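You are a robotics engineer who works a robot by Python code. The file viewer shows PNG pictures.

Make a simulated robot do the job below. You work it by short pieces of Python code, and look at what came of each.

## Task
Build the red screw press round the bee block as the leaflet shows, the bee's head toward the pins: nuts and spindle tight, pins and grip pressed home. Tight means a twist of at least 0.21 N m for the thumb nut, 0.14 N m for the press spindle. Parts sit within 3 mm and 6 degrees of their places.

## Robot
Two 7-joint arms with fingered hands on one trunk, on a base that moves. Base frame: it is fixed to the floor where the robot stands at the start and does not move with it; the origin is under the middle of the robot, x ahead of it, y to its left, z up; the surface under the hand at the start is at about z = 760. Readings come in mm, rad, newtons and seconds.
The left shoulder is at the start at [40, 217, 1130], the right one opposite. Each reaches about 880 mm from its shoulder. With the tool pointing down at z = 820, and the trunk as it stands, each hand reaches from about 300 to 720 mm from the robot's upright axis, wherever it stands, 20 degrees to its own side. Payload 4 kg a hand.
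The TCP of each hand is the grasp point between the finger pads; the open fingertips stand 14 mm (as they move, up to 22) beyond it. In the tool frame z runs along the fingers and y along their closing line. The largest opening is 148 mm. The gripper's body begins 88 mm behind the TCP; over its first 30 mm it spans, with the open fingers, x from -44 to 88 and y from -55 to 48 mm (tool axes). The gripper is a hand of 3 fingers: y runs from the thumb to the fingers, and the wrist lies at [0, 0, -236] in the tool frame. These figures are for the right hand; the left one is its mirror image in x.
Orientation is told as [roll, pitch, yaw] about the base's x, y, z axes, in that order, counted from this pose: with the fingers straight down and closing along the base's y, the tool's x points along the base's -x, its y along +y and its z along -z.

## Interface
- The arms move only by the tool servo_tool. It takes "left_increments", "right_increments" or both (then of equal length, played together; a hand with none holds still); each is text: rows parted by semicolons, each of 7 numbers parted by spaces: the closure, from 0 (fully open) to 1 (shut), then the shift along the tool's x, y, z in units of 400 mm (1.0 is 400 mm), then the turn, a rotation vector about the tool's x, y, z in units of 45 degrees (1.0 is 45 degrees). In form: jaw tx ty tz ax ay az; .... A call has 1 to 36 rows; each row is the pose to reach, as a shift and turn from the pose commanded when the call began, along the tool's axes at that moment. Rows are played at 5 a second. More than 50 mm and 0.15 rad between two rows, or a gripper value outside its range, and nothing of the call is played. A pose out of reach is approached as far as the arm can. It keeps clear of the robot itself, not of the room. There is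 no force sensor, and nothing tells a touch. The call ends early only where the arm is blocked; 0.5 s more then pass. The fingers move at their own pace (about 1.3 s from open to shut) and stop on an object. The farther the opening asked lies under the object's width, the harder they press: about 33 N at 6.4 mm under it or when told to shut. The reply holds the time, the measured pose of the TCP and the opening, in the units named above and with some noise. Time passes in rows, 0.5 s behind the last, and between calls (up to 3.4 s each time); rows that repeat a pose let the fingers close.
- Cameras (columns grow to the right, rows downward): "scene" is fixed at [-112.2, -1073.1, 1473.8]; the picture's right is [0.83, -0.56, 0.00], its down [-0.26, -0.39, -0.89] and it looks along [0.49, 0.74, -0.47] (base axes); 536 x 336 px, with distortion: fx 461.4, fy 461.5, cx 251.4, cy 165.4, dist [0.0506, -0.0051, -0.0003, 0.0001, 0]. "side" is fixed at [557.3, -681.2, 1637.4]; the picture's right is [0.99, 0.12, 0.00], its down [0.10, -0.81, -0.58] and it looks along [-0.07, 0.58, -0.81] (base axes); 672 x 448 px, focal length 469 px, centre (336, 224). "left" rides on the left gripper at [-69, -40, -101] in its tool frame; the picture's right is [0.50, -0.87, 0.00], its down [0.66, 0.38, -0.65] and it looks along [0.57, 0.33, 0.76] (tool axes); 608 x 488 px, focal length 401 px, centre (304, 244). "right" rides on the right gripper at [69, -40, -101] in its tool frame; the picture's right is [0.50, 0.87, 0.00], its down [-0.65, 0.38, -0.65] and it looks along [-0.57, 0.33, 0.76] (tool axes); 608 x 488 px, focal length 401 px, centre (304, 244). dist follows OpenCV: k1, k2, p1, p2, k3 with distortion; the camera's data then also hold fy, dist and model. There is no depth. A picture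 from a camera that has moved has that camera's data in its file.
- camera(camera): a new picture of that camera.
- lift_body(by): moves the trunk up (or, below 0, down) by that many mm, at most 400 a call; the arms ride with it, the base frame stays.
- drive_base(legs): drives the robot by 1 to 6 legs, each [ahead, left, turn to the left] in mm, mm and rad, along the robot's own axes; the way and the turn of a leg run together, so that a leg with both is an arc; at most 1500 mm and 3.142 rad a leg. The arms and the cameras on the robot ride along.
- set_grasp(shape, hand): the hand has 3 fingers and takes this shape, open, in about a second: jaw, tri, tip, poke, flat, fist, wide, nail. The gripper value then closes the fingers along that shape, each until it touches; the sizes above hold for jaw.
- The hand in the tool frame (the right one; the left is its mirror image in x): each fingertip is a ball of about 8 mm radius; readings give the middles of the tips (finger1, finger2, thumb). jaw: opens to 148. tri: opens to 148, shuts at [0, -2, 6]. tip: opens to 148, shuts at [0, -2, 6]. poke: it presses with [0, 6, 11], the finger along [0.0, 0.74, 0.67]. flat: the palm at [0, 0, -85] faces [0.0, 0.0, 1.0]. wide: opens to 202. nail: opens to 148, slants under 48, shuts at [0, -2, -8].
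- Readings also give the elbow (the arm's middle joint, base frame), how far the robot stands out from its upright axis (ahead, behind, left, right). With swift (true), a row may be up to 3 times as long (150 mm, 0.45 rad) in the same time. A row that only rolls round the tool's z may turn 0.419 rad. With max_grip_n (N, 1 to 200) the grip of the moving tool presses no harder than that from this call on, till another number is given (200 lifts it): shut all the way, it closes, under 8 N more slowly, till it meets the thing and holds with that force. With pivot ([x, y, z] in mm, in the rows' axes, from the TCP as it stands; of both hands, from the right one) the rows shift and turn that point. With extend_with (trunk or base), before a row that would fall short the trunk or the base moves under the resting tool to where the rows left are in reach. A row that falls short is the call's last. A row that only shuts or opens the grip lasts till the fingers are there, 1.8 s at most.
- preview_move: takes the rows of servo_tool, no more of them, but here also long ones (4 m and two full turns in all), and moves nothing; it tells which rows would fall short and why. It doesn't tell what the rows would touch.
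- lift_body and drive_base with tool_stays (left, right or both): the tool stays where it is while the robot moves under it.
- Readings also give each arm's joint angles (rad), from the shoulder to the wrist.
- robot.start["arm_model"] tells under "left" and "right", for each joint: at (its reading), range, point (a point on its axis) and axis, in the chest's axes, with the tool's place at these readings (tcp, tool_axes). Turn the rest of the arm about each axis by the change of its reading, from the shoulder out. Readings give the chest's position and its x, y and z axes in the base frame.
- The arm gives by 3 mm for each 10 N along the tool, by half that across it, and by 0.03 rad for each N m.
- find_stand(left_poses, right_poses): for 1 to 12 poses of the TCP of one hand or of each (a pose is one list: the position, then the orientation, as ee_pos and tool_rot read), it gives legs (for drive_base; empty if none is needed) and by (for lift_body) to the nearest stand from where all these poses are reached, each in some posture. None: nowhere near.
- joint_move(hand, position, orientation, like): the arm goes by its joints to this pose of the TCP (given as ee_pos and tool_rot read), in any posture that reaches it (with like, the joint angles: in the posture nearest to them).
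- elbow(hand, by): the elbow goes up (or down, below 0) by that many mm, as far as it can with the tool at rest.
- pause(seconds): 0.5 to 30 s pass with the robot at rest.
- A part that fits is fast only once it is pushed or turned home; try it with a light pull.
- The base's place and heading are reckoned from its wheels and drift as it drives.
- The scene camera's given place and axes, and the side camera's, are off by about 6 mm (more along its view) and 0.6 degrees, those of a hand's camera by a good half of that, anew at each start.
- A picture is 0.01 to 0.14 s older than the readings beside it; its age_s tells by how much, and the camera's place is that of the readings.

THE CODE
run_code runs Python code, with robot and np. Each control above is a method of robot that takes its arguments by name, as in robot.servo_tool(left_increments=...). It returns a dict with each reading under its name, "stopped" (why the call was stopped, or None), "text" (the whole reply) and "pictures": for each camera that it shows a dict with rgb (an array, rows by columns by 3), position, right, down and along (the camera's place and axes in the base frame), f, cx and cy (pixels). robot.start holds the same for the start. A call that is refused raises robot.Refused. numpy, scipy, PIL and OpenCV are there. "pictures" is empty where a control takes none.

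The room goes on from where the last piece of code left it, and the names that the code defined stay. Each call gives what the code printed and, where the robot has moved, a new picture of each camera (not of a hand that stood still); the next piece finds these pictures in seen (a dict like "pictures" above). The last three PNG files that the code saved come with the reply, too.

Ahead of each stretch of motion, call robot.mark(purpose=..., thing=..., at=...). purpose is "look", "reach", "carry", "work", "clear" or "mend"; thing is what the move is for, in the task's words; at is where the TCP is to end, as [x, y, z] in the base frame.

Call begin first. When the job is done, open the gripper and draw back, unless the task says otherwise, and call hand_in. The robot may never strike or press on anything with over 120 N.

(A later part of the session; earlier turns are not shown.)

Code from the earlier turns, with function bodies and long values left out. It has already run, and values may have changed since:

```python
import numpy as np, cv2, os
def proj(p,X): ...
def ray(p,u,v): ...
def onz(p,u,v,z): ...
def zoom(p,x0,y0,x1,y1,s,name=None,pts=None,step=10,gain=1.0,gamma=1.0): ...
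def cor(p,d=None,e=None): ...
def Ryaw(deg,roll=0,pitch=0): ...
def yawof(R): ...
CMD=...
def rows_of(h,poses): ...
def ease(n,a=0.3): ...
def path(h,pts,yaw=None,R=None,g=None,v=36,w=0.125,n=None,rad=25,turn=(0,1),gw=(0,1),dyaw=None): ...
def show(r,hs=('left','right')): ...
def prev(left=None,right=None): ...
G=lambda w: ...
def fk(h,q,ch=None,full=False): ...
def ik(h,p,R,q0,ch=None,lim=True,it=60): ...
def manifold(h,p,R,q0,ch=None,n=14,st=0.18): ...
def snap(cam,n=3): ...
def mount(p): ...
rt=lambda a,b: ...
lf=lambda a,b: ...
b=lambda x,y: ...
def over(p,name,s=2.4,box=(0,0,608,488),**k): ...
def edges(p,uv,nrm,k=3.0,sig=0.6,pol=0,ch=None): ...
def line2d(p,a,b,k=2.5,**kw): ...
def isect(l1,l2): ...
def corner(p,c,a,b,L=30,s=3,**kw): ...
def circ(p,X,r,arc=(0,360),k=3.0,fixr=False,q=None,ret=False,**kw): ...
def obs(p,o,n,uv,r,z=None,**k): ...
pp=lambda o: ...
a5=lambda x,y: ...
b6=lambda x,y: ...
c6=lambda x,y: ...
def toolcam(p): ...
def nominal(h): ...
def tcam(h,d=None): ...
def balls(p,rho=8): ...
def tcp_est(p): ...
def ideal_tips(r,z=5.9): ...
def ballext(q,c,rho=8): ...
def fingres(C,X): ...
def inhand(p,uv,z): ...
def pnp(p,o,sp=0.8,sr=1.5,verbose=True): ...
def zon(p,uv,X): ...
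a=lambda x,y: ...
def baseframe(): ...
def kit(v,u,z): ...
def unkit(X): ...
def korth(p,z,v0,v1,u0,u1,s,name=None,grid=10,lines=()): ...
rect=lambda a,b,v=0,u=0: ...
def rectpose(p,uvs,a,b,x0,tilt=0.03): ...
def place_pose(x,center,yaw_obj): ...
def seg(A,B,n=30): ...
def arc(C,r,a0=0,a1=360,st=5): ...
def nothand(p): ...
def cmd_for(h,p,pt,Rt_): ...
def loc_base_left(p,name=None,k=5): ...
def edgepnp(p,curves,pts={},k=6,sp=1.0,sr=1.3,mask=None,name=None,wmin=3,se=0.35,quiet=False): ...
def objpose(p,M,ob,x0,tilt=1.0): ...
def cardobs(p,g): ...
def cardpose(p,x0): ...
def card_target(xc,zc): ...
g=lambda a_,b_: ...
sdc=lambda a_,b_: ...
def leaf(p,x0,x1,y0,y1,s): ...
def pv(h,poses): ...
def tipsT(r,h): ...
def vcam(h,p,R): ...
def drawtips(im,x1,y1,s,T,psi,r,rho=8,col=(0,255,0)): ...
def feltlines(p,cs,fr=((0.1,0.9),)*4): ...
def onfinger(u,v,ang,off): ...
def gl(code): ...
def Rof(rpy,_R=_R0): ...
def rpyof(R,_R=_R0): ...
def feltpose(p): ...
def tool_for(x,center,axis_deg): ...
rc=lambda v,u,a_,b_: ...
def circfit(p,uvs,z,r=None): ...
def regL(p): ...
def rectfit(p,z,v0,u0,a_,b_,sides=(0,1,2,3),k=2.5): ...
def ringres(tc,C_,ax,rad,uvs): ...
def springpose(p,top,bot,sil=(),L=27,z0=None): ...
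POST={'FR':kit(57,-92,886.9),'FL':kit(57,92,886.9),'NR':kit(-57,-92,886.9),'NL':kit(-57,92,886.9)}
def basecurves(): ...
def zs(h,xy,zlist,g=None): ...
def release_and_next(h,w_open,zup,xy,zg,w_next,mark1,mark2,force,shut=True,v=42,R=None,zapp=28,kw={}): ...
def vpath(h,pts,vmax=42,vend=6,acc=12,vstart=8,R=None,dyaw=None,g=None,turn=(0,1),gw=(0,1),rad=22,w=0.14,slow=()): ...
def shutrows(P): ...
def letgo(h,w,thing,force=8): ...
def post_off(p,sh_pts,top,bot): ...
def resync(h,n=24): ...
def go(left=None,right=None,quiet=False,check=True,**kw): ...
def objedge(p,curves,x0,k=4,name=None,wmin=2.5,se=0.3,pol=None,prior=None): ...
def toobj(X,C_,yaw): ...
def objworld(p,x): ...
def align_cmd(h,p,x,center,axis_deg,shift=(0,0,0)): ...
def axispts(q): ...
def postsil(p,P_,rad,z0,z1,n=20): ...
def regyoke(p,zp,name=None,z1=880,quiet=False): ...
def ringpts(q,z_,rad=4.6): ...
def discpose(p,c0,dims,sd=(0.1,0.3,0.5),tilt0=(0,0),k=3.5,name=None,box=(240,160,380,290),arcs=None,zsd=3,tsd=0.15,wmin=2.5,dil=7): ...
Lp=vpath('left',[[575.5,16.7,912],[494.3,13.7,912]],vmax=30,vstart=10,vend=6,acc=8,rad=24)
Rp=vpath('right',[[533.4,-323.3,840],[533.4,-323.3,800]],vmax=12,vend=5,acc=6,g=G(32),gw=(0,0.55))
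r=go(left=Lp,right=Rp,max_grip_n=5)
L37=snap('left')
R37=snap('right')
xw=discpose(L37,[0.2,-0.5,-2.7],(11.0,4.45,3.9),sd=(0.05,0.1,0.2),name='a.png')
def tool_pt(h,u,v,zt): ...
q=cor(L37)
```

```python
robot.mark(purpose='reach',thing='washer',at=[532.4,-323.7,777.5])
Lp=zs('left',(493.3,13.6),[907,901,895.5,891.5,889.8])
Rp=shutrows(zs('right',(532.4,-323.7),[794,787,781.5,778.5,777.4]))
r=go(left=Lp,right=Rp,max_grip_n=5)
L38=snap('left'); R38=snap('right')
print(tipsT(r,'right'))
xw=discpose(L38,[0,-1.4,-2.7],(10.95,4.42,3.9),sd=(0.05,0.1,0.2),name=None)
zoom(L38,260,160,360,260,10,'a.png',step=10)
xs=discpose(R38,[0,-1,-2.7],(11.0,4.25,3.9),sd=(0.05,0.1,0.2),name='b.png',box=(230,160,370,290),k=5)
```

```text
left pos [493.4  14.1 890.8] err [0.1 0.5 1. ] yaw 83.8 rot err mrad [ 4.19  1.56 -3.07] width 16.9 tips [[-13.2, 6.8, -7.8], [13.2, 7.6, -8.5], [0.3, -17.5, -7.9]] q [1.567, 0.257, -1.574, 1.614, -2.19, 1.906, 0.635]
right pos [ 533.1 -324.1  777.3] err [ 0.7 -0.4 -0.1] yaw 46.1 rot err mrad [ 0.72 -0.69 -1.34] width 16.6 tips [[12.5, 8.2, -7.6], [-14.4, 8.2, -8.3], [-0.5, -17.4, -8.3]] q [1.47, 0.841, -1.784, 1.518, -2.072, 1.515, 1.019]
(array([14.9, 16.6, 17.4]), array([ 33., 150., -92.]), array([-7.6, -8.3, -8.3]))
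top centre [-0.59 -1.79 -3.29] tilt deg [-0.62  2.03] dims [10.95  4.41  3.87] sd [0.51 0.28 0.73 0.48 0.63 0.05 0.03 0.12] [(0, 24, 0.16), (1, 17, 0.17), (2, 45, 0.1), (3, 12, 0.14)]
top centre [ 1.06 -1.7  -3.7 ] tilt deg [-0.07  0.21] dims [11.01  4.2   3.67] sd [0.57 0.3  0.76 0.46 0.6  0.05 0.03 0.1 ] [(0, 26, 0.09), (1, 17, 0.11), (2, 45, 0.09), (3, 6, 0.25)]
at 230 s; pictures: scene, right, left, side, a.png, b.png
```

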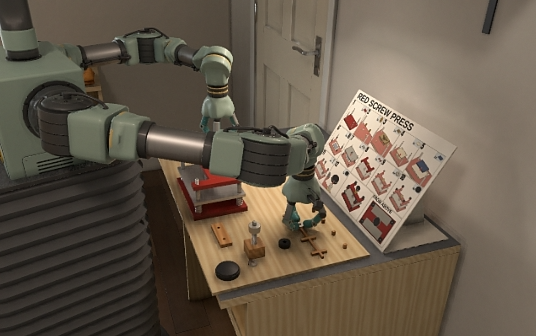

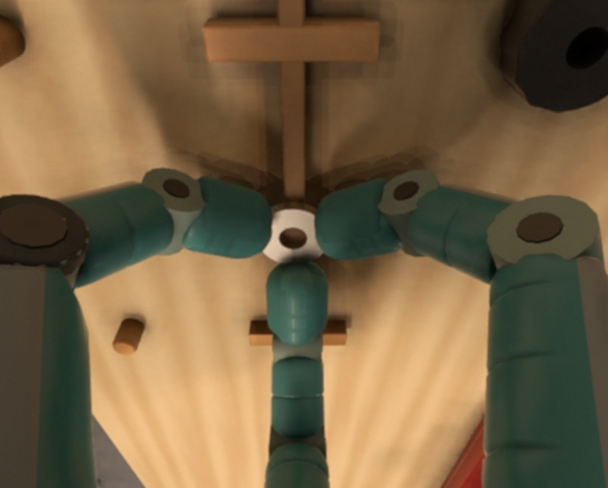

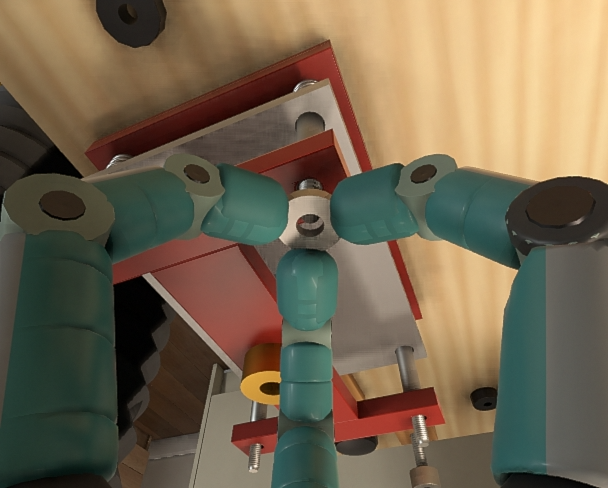

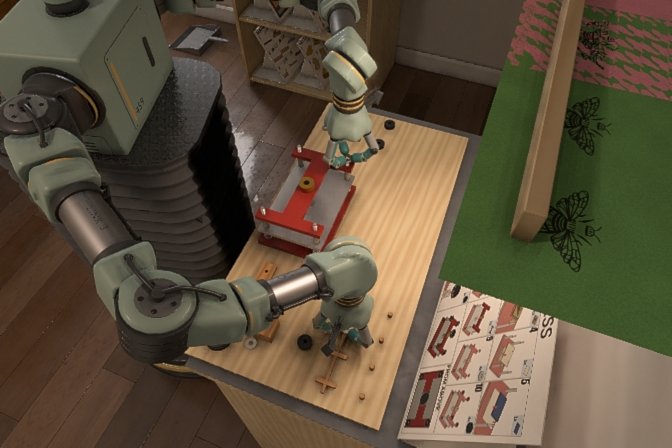

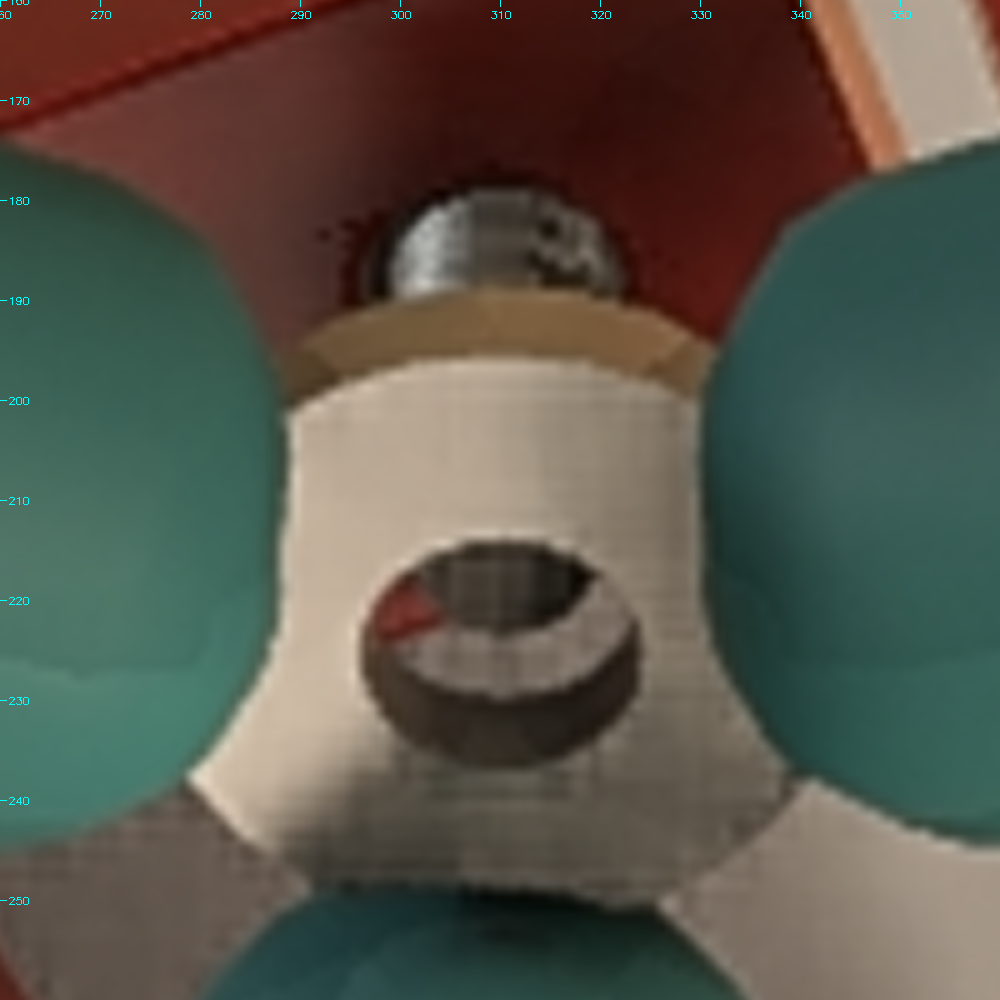

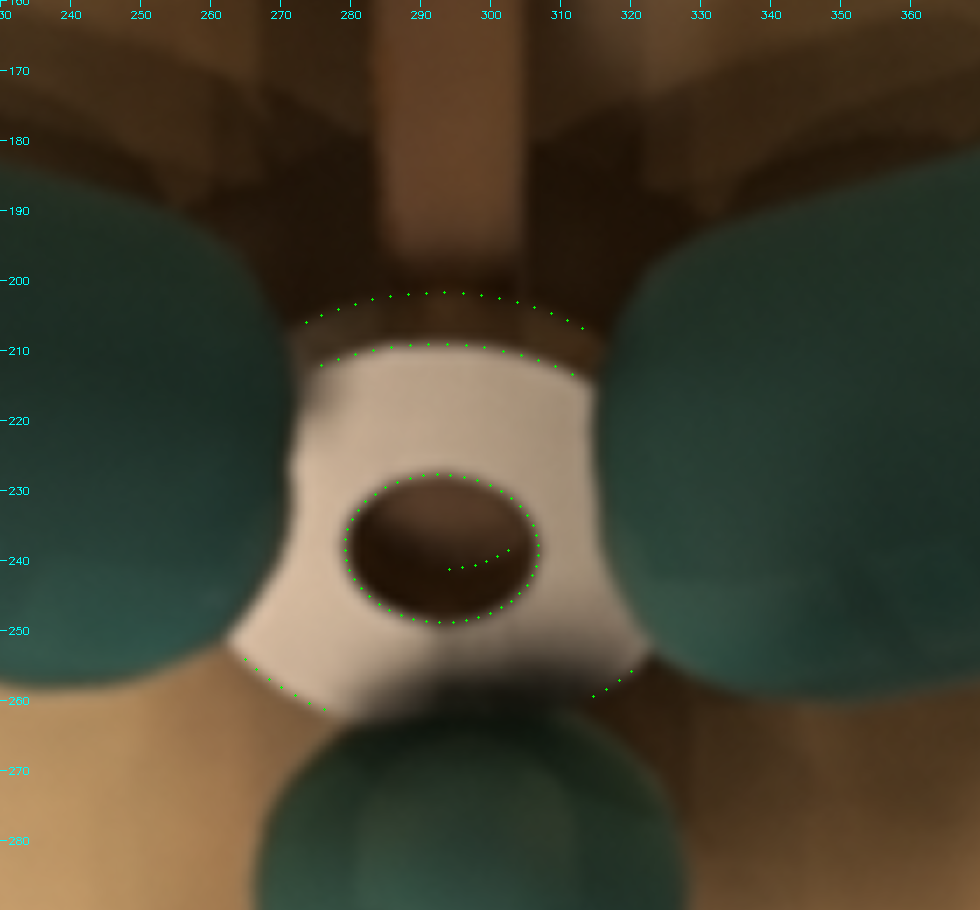

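```python
robot.mark(purpose='carry',thing='washer',at=[493.3,13.6,873.3])
Lp=zs('left',(493.3,13.6),[888.5,887.2,885.9,884.2,882])
Rp=zs('right',(532.4,-323.7),[785,793,801,809,817])
r=go(left=Lp,right=Rp,max_grip_n=5)
L39=snap('left'); R39=snap('right')
xw=discpose(L39,[0,-1.4,-2.7],(10.95,4.42,3.9),sd=(0.05,0.1,0.2),name=None)
zoom(L39,260,160,360,260,10,'a.png',step=10)
xs=discpose(R39,[1,-1.5,-3.2],(11.0,4.25,3.9),sd=(0.05,0.1,0.2),name='b.png',box=(230,160,370,290),k=5)
```

```text
left pos [493.5  13.4 882.8] err [ 0.2 -0.2  0.8] yaw 83.8 rot err mrad [ 4.19  1.56 -3.07] width 17.1 tips [[-13.2, 6.8, -7.8], [14.2, 7.1, -9.1], [0.3, -17.5, -7.9]] q [1.553, 0.257, -1.58, 1.616, -2.199, 1.895, 0.642]
right pos [ 532.3 -323.6  817. ] err [-0.1  0.1  0. ] yaw 46.1 rot err mrad [ 0.78 -3.52 -1.35] width 15.0 tips [[12.5, 8.2, -7.6], [-14.4, 8.2, -8.3], [-0.5, -17.4, -8.3]] q [1.548, 0.859, -1.784, 1.553, -2.059, 1.593, 0.993]
top centre [-0.41 -1.69 -2.98] tilt deg [-0.88  0.62] dims [10.95  4.4   4.05] sd [0.52 0.29 0.75 0.5  0.63 0.05 0.03 0.12] [(0, 25, 0.08), (1, 17, 0.12), (2, 37, 0.12), (3, 5, 0.46)]
top centre [ 0.62 -1.37 -2.43] tilt deg [-0.8  -0.07] dims [11.    4.3   3.59] sd [0.58 0.3  0.78 0.47 0.6  0.05 0.03 0.11] [(0, 26, 0.11), (1, 16, 0.11), (2, 45, 0.26), (3, 12, 0.14)]
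at 232 s; pictures: scene, right, left, side, a.png, b.png
```

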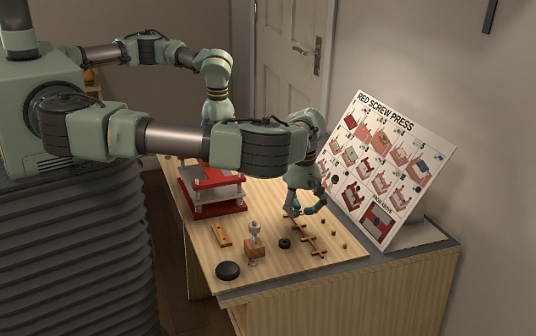

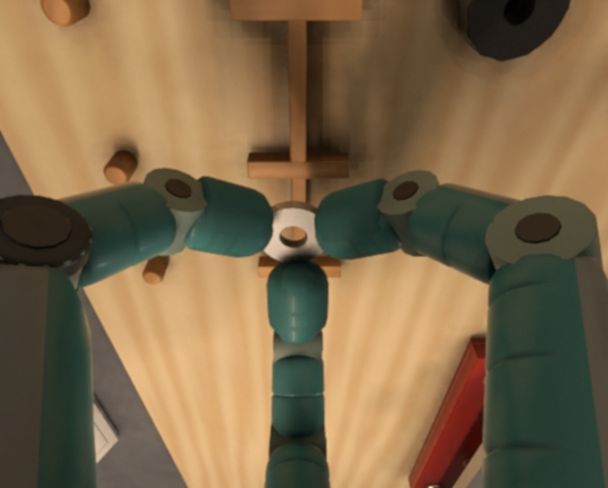

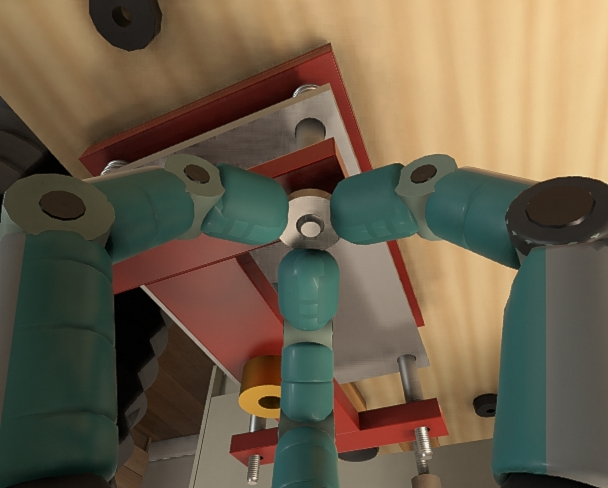

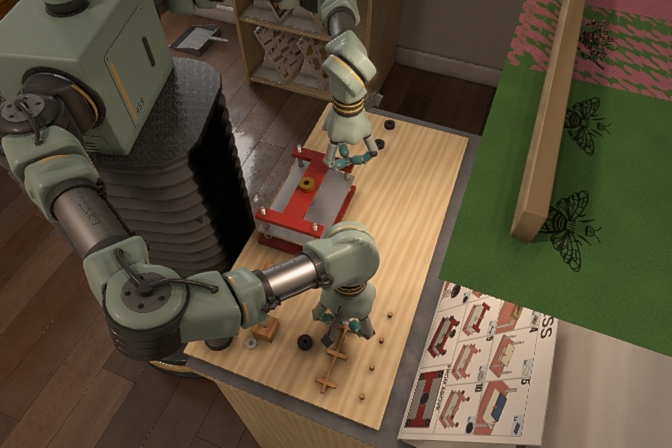

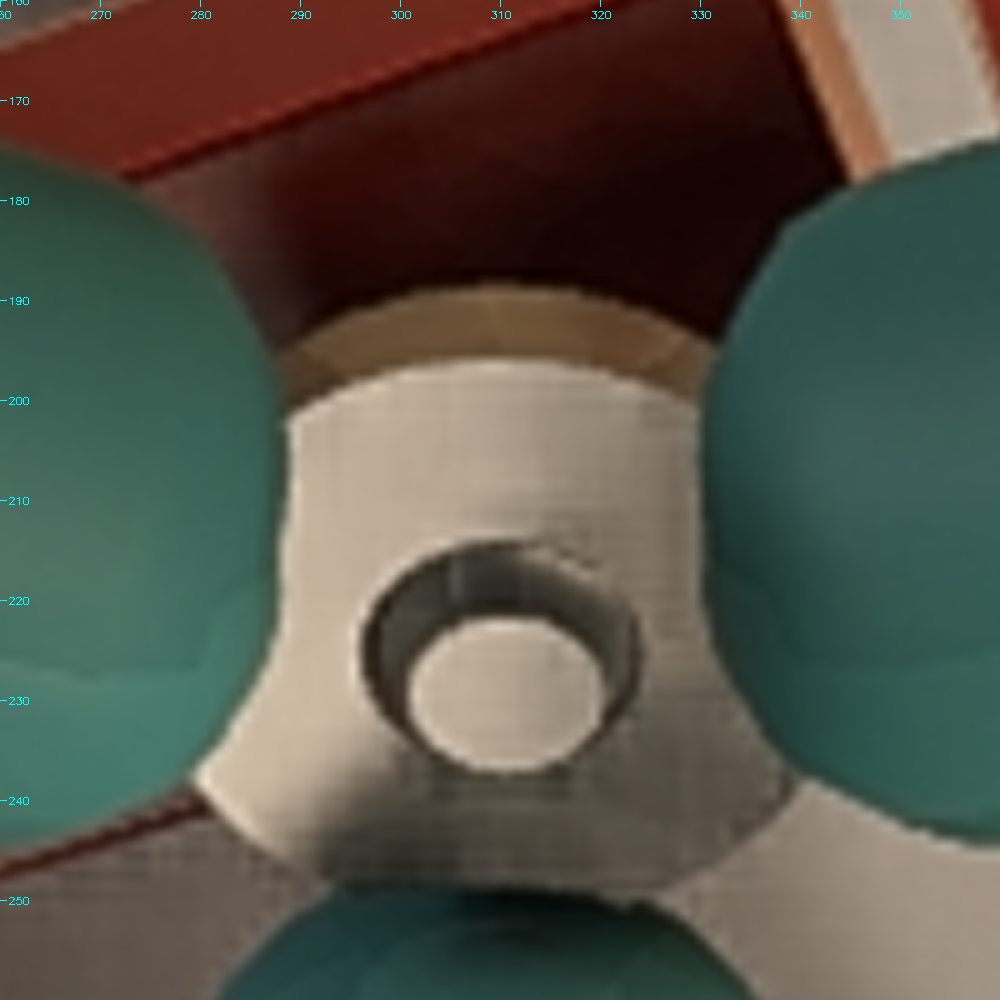

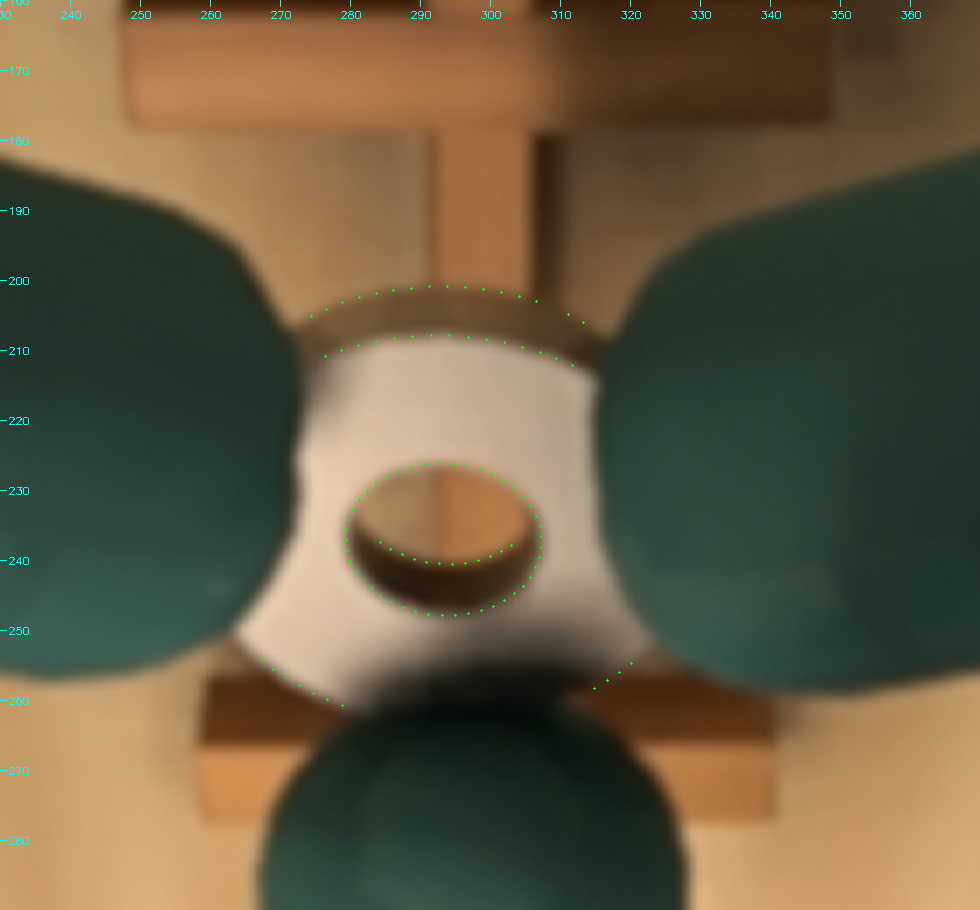

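```python
r=go(left=zs('left',(493.3,13.6),[878.5,875.2,873.4]),max_grip_n=5,quiet=True)
r=letgo('left',32,'washer',force=5)
L40=snap('left'); zoom(L40,220,130,400,300,6,'c.png',step=20)
robot.mark(purpose='reach',thing='washer',at=[416,228,769])
Lp=vpath('left',[[493.3,13.6,908],[455,125,905],[416,228.3,850],[416,228.3,800]],vmax=38,vstart=8,vend=6,acc=10,R=Ryaw(100),turn=(0.15,0.8),rad=24)
off=Ryaw(46.2)@np.array([0.7,-1.4,0]); tgt=POST['FR'][:2]-off[:2]-[0.5,-0.8]; print(tgt)
Rp=vpath('right',[[532.4,-323.7,850],[*(tgt+[30,-58]),914],[*tgt,912]],vmax=28,vstart=10,vend=5,acc=8,rad=30)
print(len(Lp),len(Rp))
r=go(left=Lp,right=Rp,max_grip_n=5)
L41=snap('left'); R41=snap('right')
zoom(L41,0,0,608,488,2,'a.png',step=40); zoom(R41,220,130,380,290,7,'b.png',step=10)
```

```text
[ 449.86 -164.02]
11 10
left pos [417.1 227.6 800.9] err [ 1.1 -0.7  0.9] yaw 99.8 rot err mrad [ 0.47  3.13 -3.33] width 30.6 tips [[-21.4, 12.0, -7.8], [20.5, 12.0, -8.0], [0.6, -23.7, -8.3]] q [1.319, 0.873, -1.578, 2.079, -2.365, 1.78, 0.836]
right pos [ 451.5 -164.7  913.5] err [ 1.64 -0.68  1.5 ] yaw 46.0 rot err mrad [ 0.03 -1.41 -4.34] width 16.2 tips [[12.9, 7.0, -8.5], [-14.4, 7.4, -8.3], [-0.4, -15.5, -7.9]] q [1.681, 0.682, -1.672, 1.984, -2.084, 1.82, 1.492]
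at 237 s; pictures: scene, right, left, side, c.png, a.png, b.png
```

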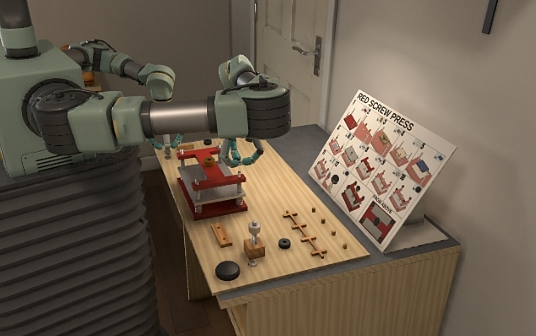

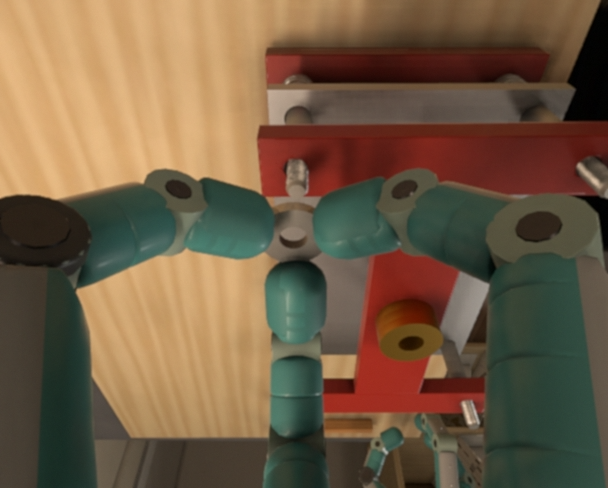

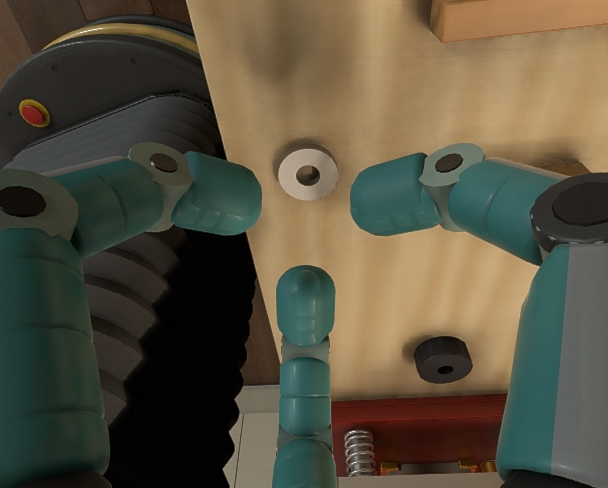

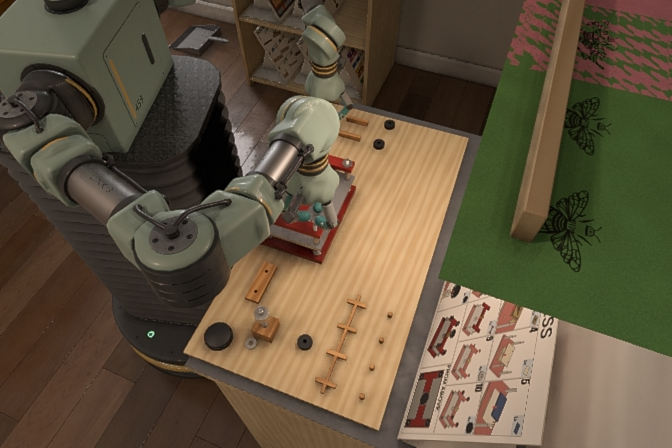

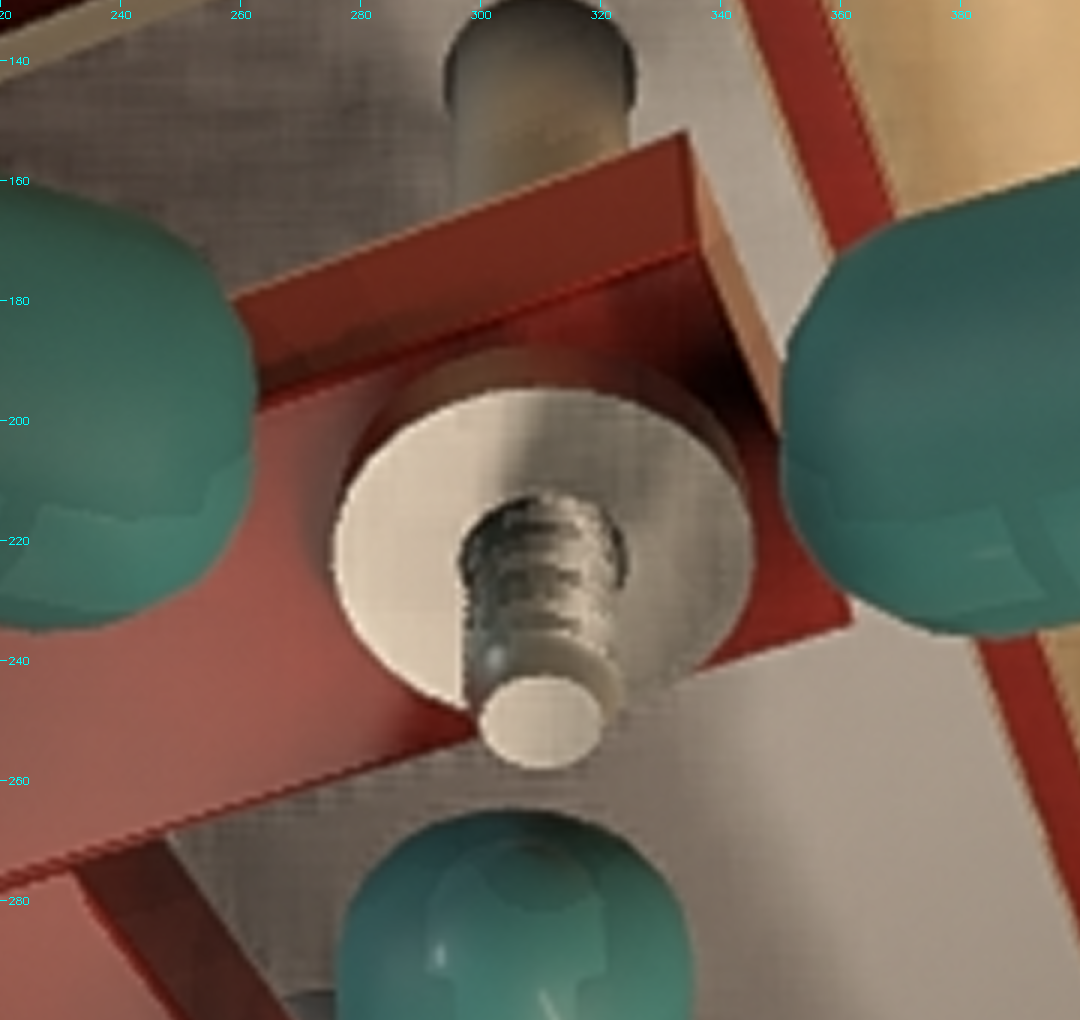

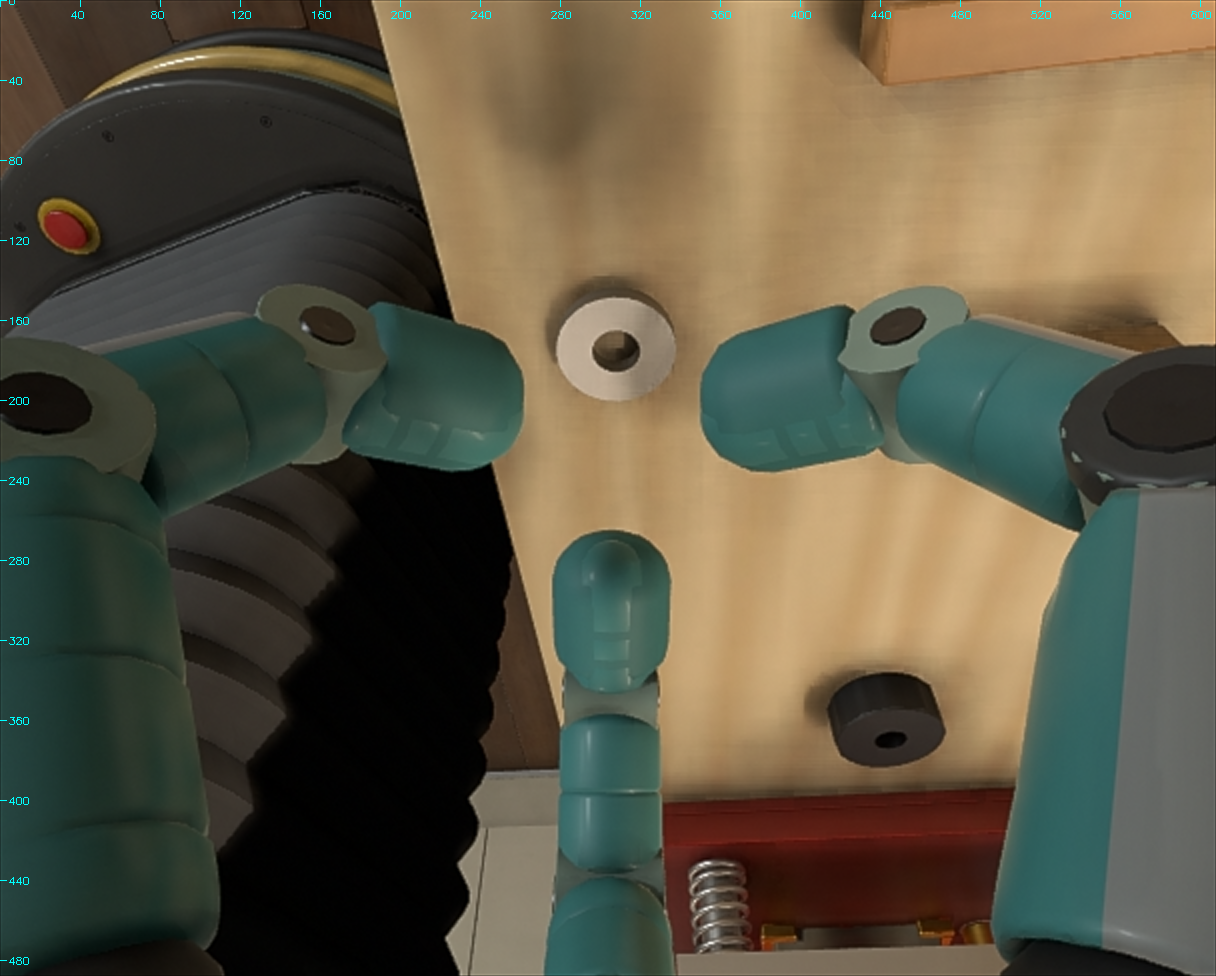

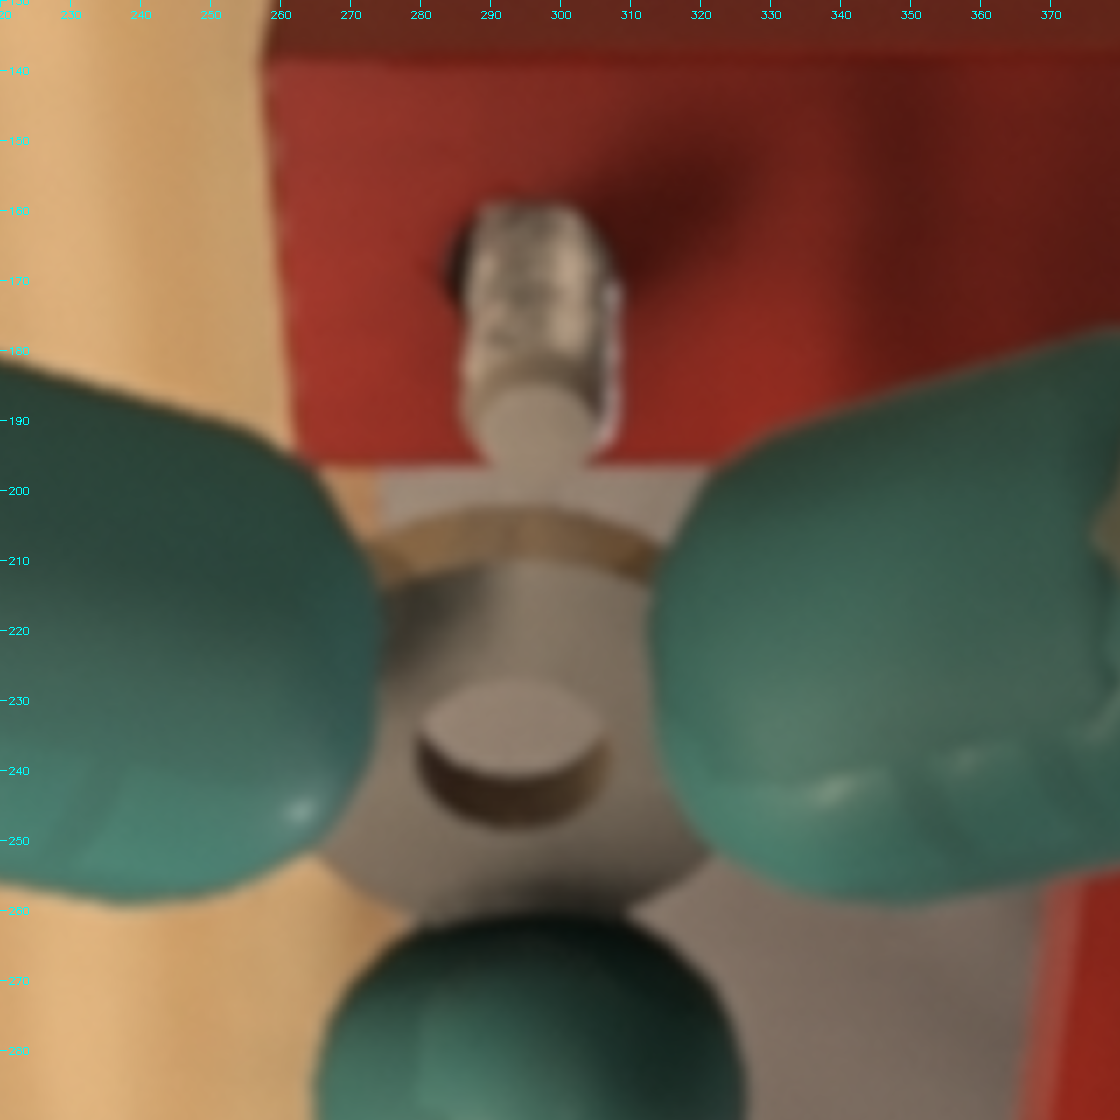

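```python
xs=discpose(R41,[0.7,-1.4,-2.8],(10.95,4.35,3.8),sd=(0.05,0.1,0.2),k=4,wmin=1.5)
hp=proj(tcam('right'),xs[:3]); print(hp)
for zt in (24.8,25.3,25.8): print(zt,tool_pt('right',296.7,192.0,zt))
for zt in (-2.7,-3.2): print(tool_pt('right',*hp,zt))
xl=discpose(L41,[0,0,27],(10.95,4.42,3.9),sd=(0.05,0.1,0.2),tsd=0.01,k=5,arcs=[(0,0,-180,180),(1,0,-180,180)],name='a.png',box=(250,120,370,230))
xf=discpose(L40,[0,-1.4,-2.0],(10.95,4.42,3.9),sd=(0.05,0.1,0.2),tsd=0.01,k=3,arcs=[(0,0,-150,150),(0,1,-65,65)],name='b.png',box=(250,160,370,280))
for zt in (-12,-13,-14): print(tool_pt('left',310.2,250.3,zt))
```

```text
top centre [-0.55 -0.79 -1.22] tilt deg [ 1.38 -0.12] dims [10.94  4.41  3.79] sd [0.64 0.33 0.86 0.47 0.65 0.05 0.03 0.11] [(0, 23, 0.18), (1, 15, 0.03), (2, 44, 0.18), (3, 12, 0.06)]
[293.35 238.09]
24.8 [-0.25 -0.13 24.8 ]
25.3 [-0.54  0.03 25.3 ]
25.8 [-0.83  0.19 25.8 ]
[ 0.54 -1.36 -2.7 ]
[ 0.91 -1.55 -3.2 ]
top centre [-0.34 -1.04 26.9 ] tilt deg [0.05 0.04] dims [10.95  4.39  3.9 ] sd [0.37 0.21 0.69 0.43 0.43 0.05 0.03 0.2 ] [(0, 90, 0.09), (1, 45, 0.09)]
top centre [-0.44 -1.88 -2.33] tilt deg [0.18 0.36] dims [10.95  4.42  3.91] sd [0.35 0.19 0.51 0.35 0.38 0.05 0.1  0.08] [(0, 73, 0.08), (1, 33, 0.17)]
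[  1.49  -0.57 -12.  ]
[  0.7  -1.  -13. ]
[ -0.09  -1.43 -14.  ]
at 237 s; pictures: a.png, b.png
```

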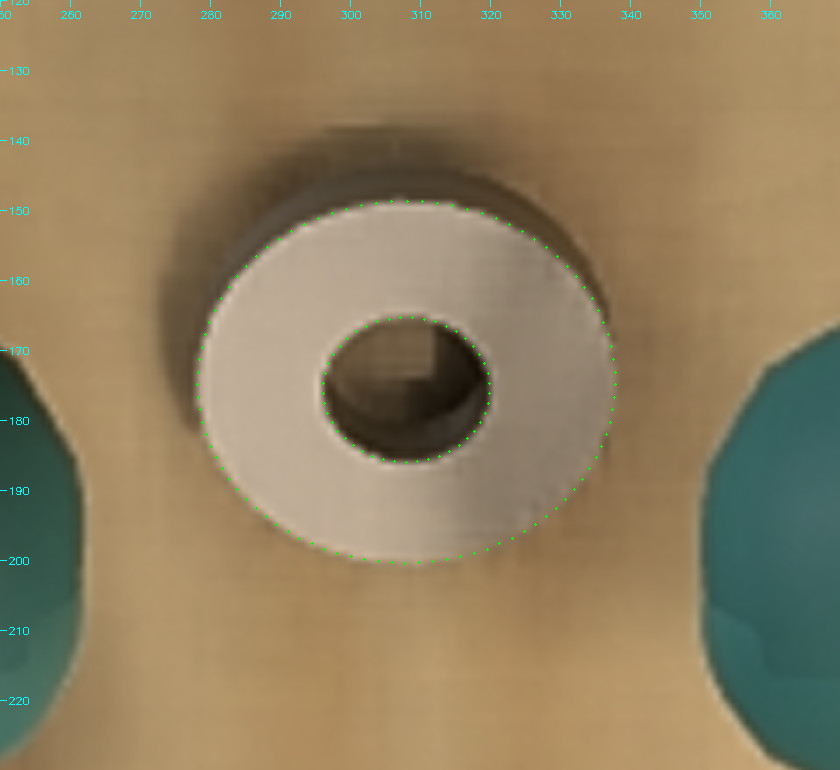

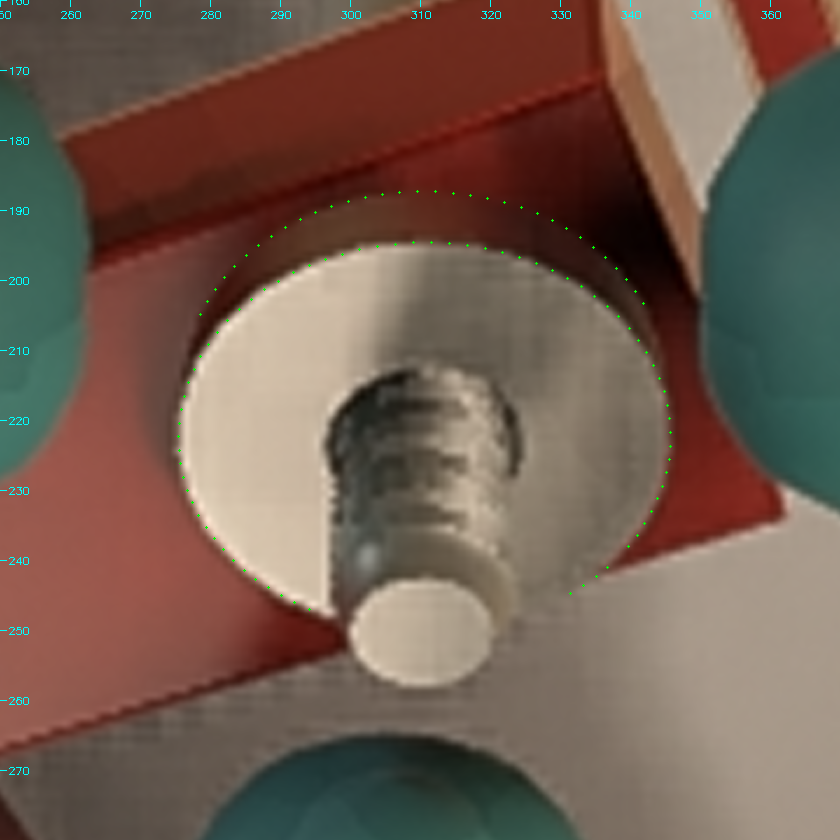

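```python
robot.mark(purpose='reach',thing='washer',at=[416,228.3,769])
Rp=zs('right',(449.6,-162.3),[907.5,902,897,893,890.7,889.8])
Lp=shutrows(zs('left',(416.2,228.3),[794,786,778.5,773,770.2,768.9]))
r=go(left=Lp,right=Rp,max_grip_n=5)
L42=snap('left'); R42=snap('right')
xw=discpose(L42,[0,-1.4,-2.7],(10.95,4.42,3.9),sd=(0.05,0.1,0.2),name='b.png')
zoom(R42,245,175,345,275,10,'a.png',step=10,gain=1.3)
```

```text
left pos [417.5 228.6 770.9] err [1.3 0.3 2. ] yaw 99.8 rot err mrad [-0.52  2.96 -3.33] width 16.2 tips [[-12.9, 6.8, -7.6], [14.5, 8.3, -8.1], [0.6, -15.6, -8.6]] q [1.257, 0.862, -1.59, 2.04, -2.402, 1.724, 0.845]
right pos [ 449.8 -163.2  890.4] err [ 0.2 -0.9  0.6] yaw 46.0 rot err mrad [ 0.03 -1.41 -4.34] width 15.7 tips [[12.9, 7.0, -8.5], [-14.4, 7.4, -8.3], [0.0, -16.0, -8.8]] q [1.634, 0.677, -1.684, 1.984, -2.117, 1.787, 1.517]
top centre [ 0.12 -0.48 -2.64] tilt deg [-0.23  0.23] dims [10.95  4.38  3.93] sd [0.57 0.32 0.81 0.47 0.65 0.05 0.03 0.11] [(0, 23, 0.12), (1, 13, 0.25), (2, 45, 0.13), (3, 9, 0.11)]
at 240 s; pictures: scene, right, left, side, b.png, a.png
```

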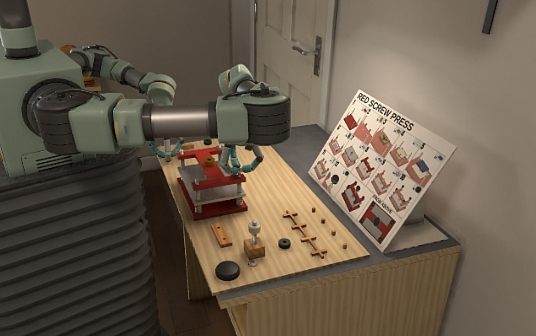

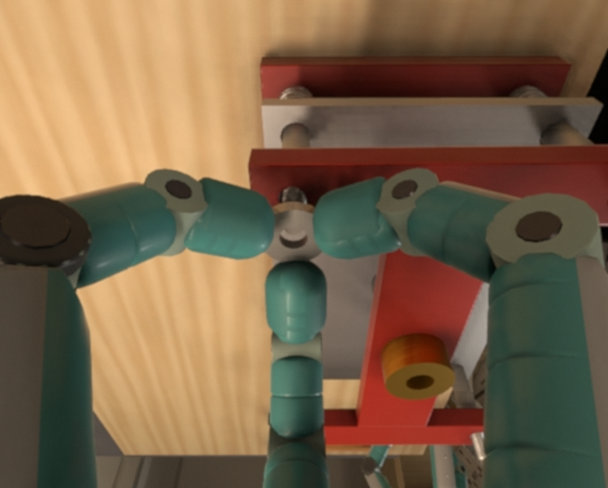

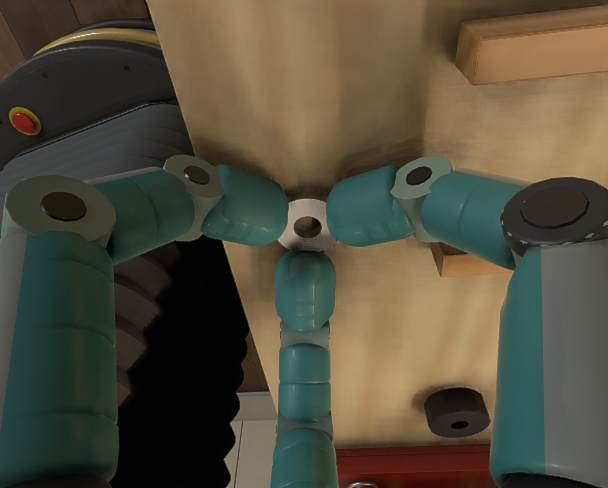

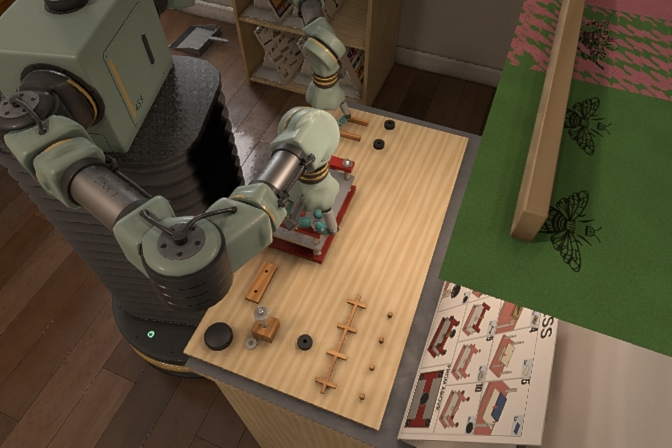

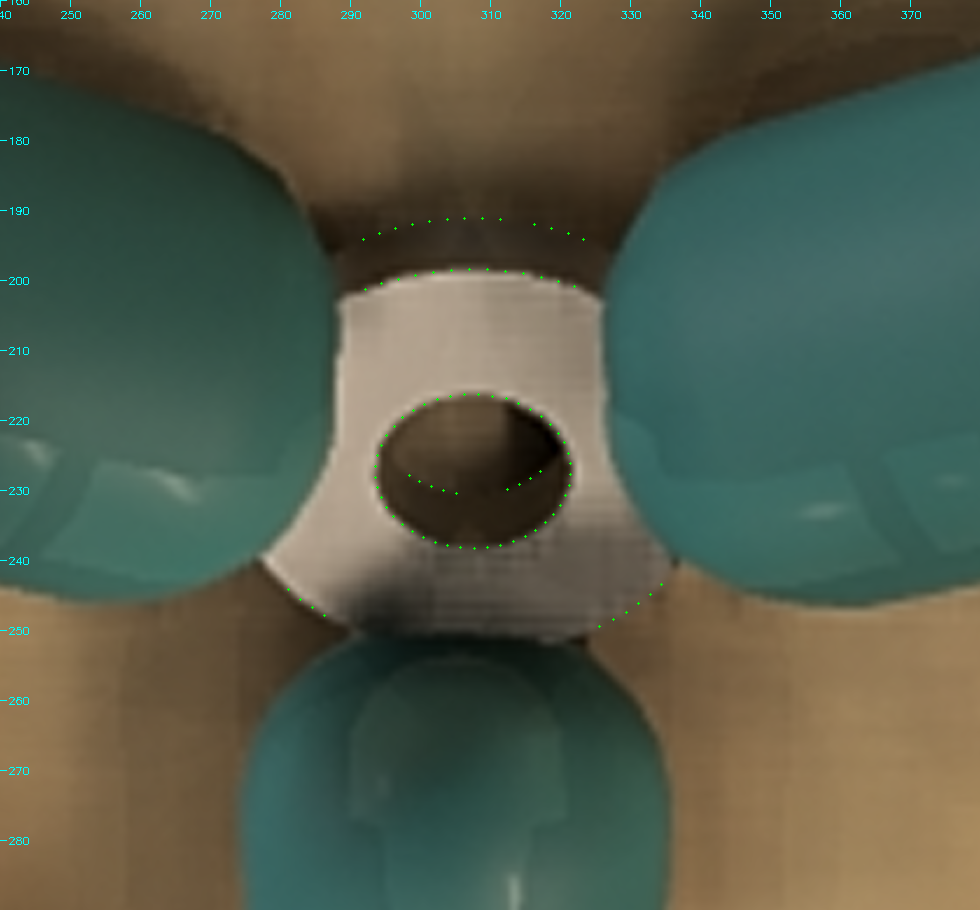

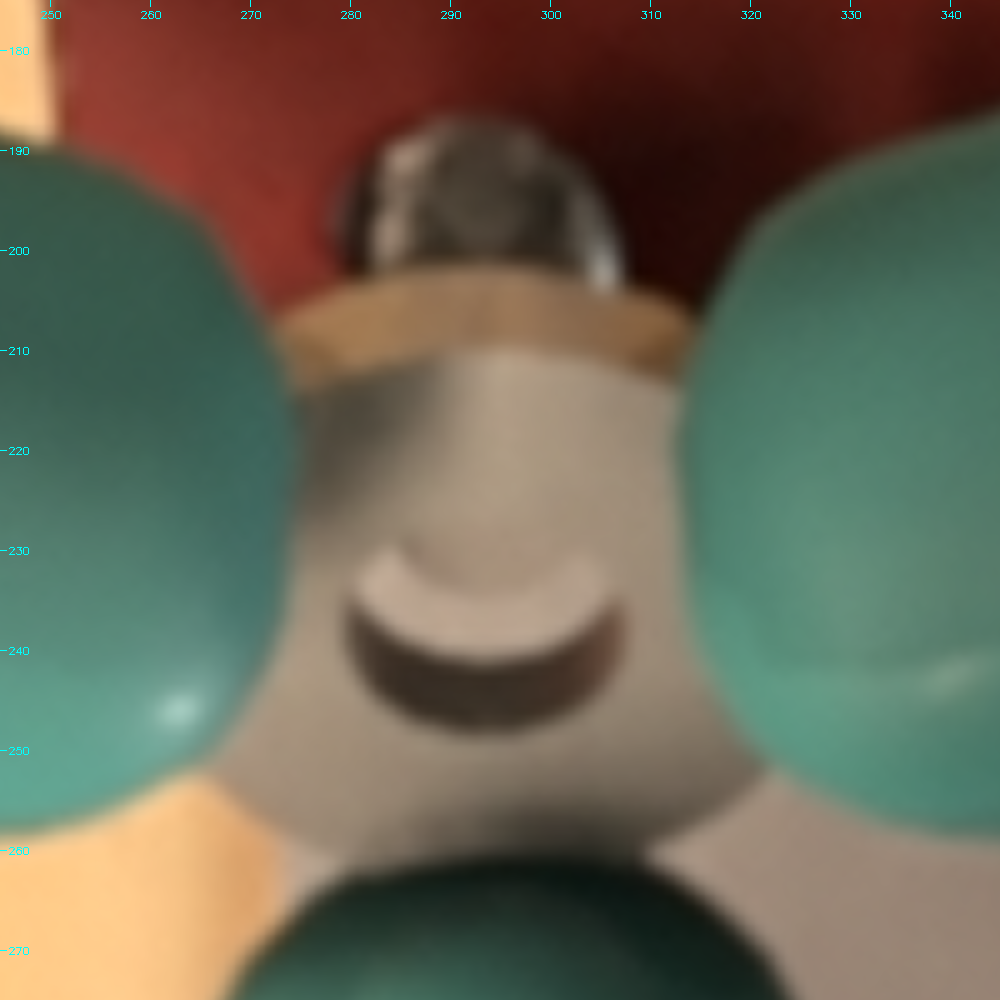

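```python
robot.mark(purpose='carry',thing='washer',at=[449.6,-162.3,873.3])
Rp=zs('right',(449.6,-162.3),[888.5,887.2,885.9,884.2,882])
Lp=zs('left',(416.2,228.3),[777,785,793,801,809])
r=go(left=Lp,right=Rp,max_grip_n=5)
L43=snap('left'); R43=snap('right')
xw=discpose(L43,[0,-0.6,-2.7],(10.95,4.42,3.9),sd=(0.05,0.1,0.2),name='b.png')
zoom(R43,245,175,345,275,10,'a.png',step=10,gain=1.3)
```

```text
left pos [417.9 230.1 809.5] err [1.7 1.8 0.5] yaw 99.9 rot err mrad [ 0.99  0.17 -2.33] width 16.2 tips [[-13.6, 6.1, -8.5], [14.8, 8.3, -8.1], [0.6, -15.6, -8.6]] q [1.335, 0.876, -1.567, 2.08, -2.353, 1.798, 0.824]
right pos [ 449.8 -162.7  884.3] err [ 0.2 -0.4  2.3] yaw 46.0 rot err mrad [-0.61 -4.96 -4.35] width 16.9 tips [[12.9, 7.0, -8.5], [-12.5, 8.6, -8.4], [-0.6, -15.0, -10.7]] q [1.621, 0.677, -1.688, 1.988, -2.129, 1.778, 1.524]
top centre [ 0.82 -0.57 -2.07] tilt deg [-2.   -0.96] dims [10.95  4.45  3.85] sd [0.56 0.31 0.8  0.48 0.61 0.05 0.03 0.11] [(0, 23, 0.08), (1, 15, 0.09), (2, 44, 0.12), (3, 12, 0.04)]
at 242 s; pictures: scene, right, left, side, b.png, a.png
```

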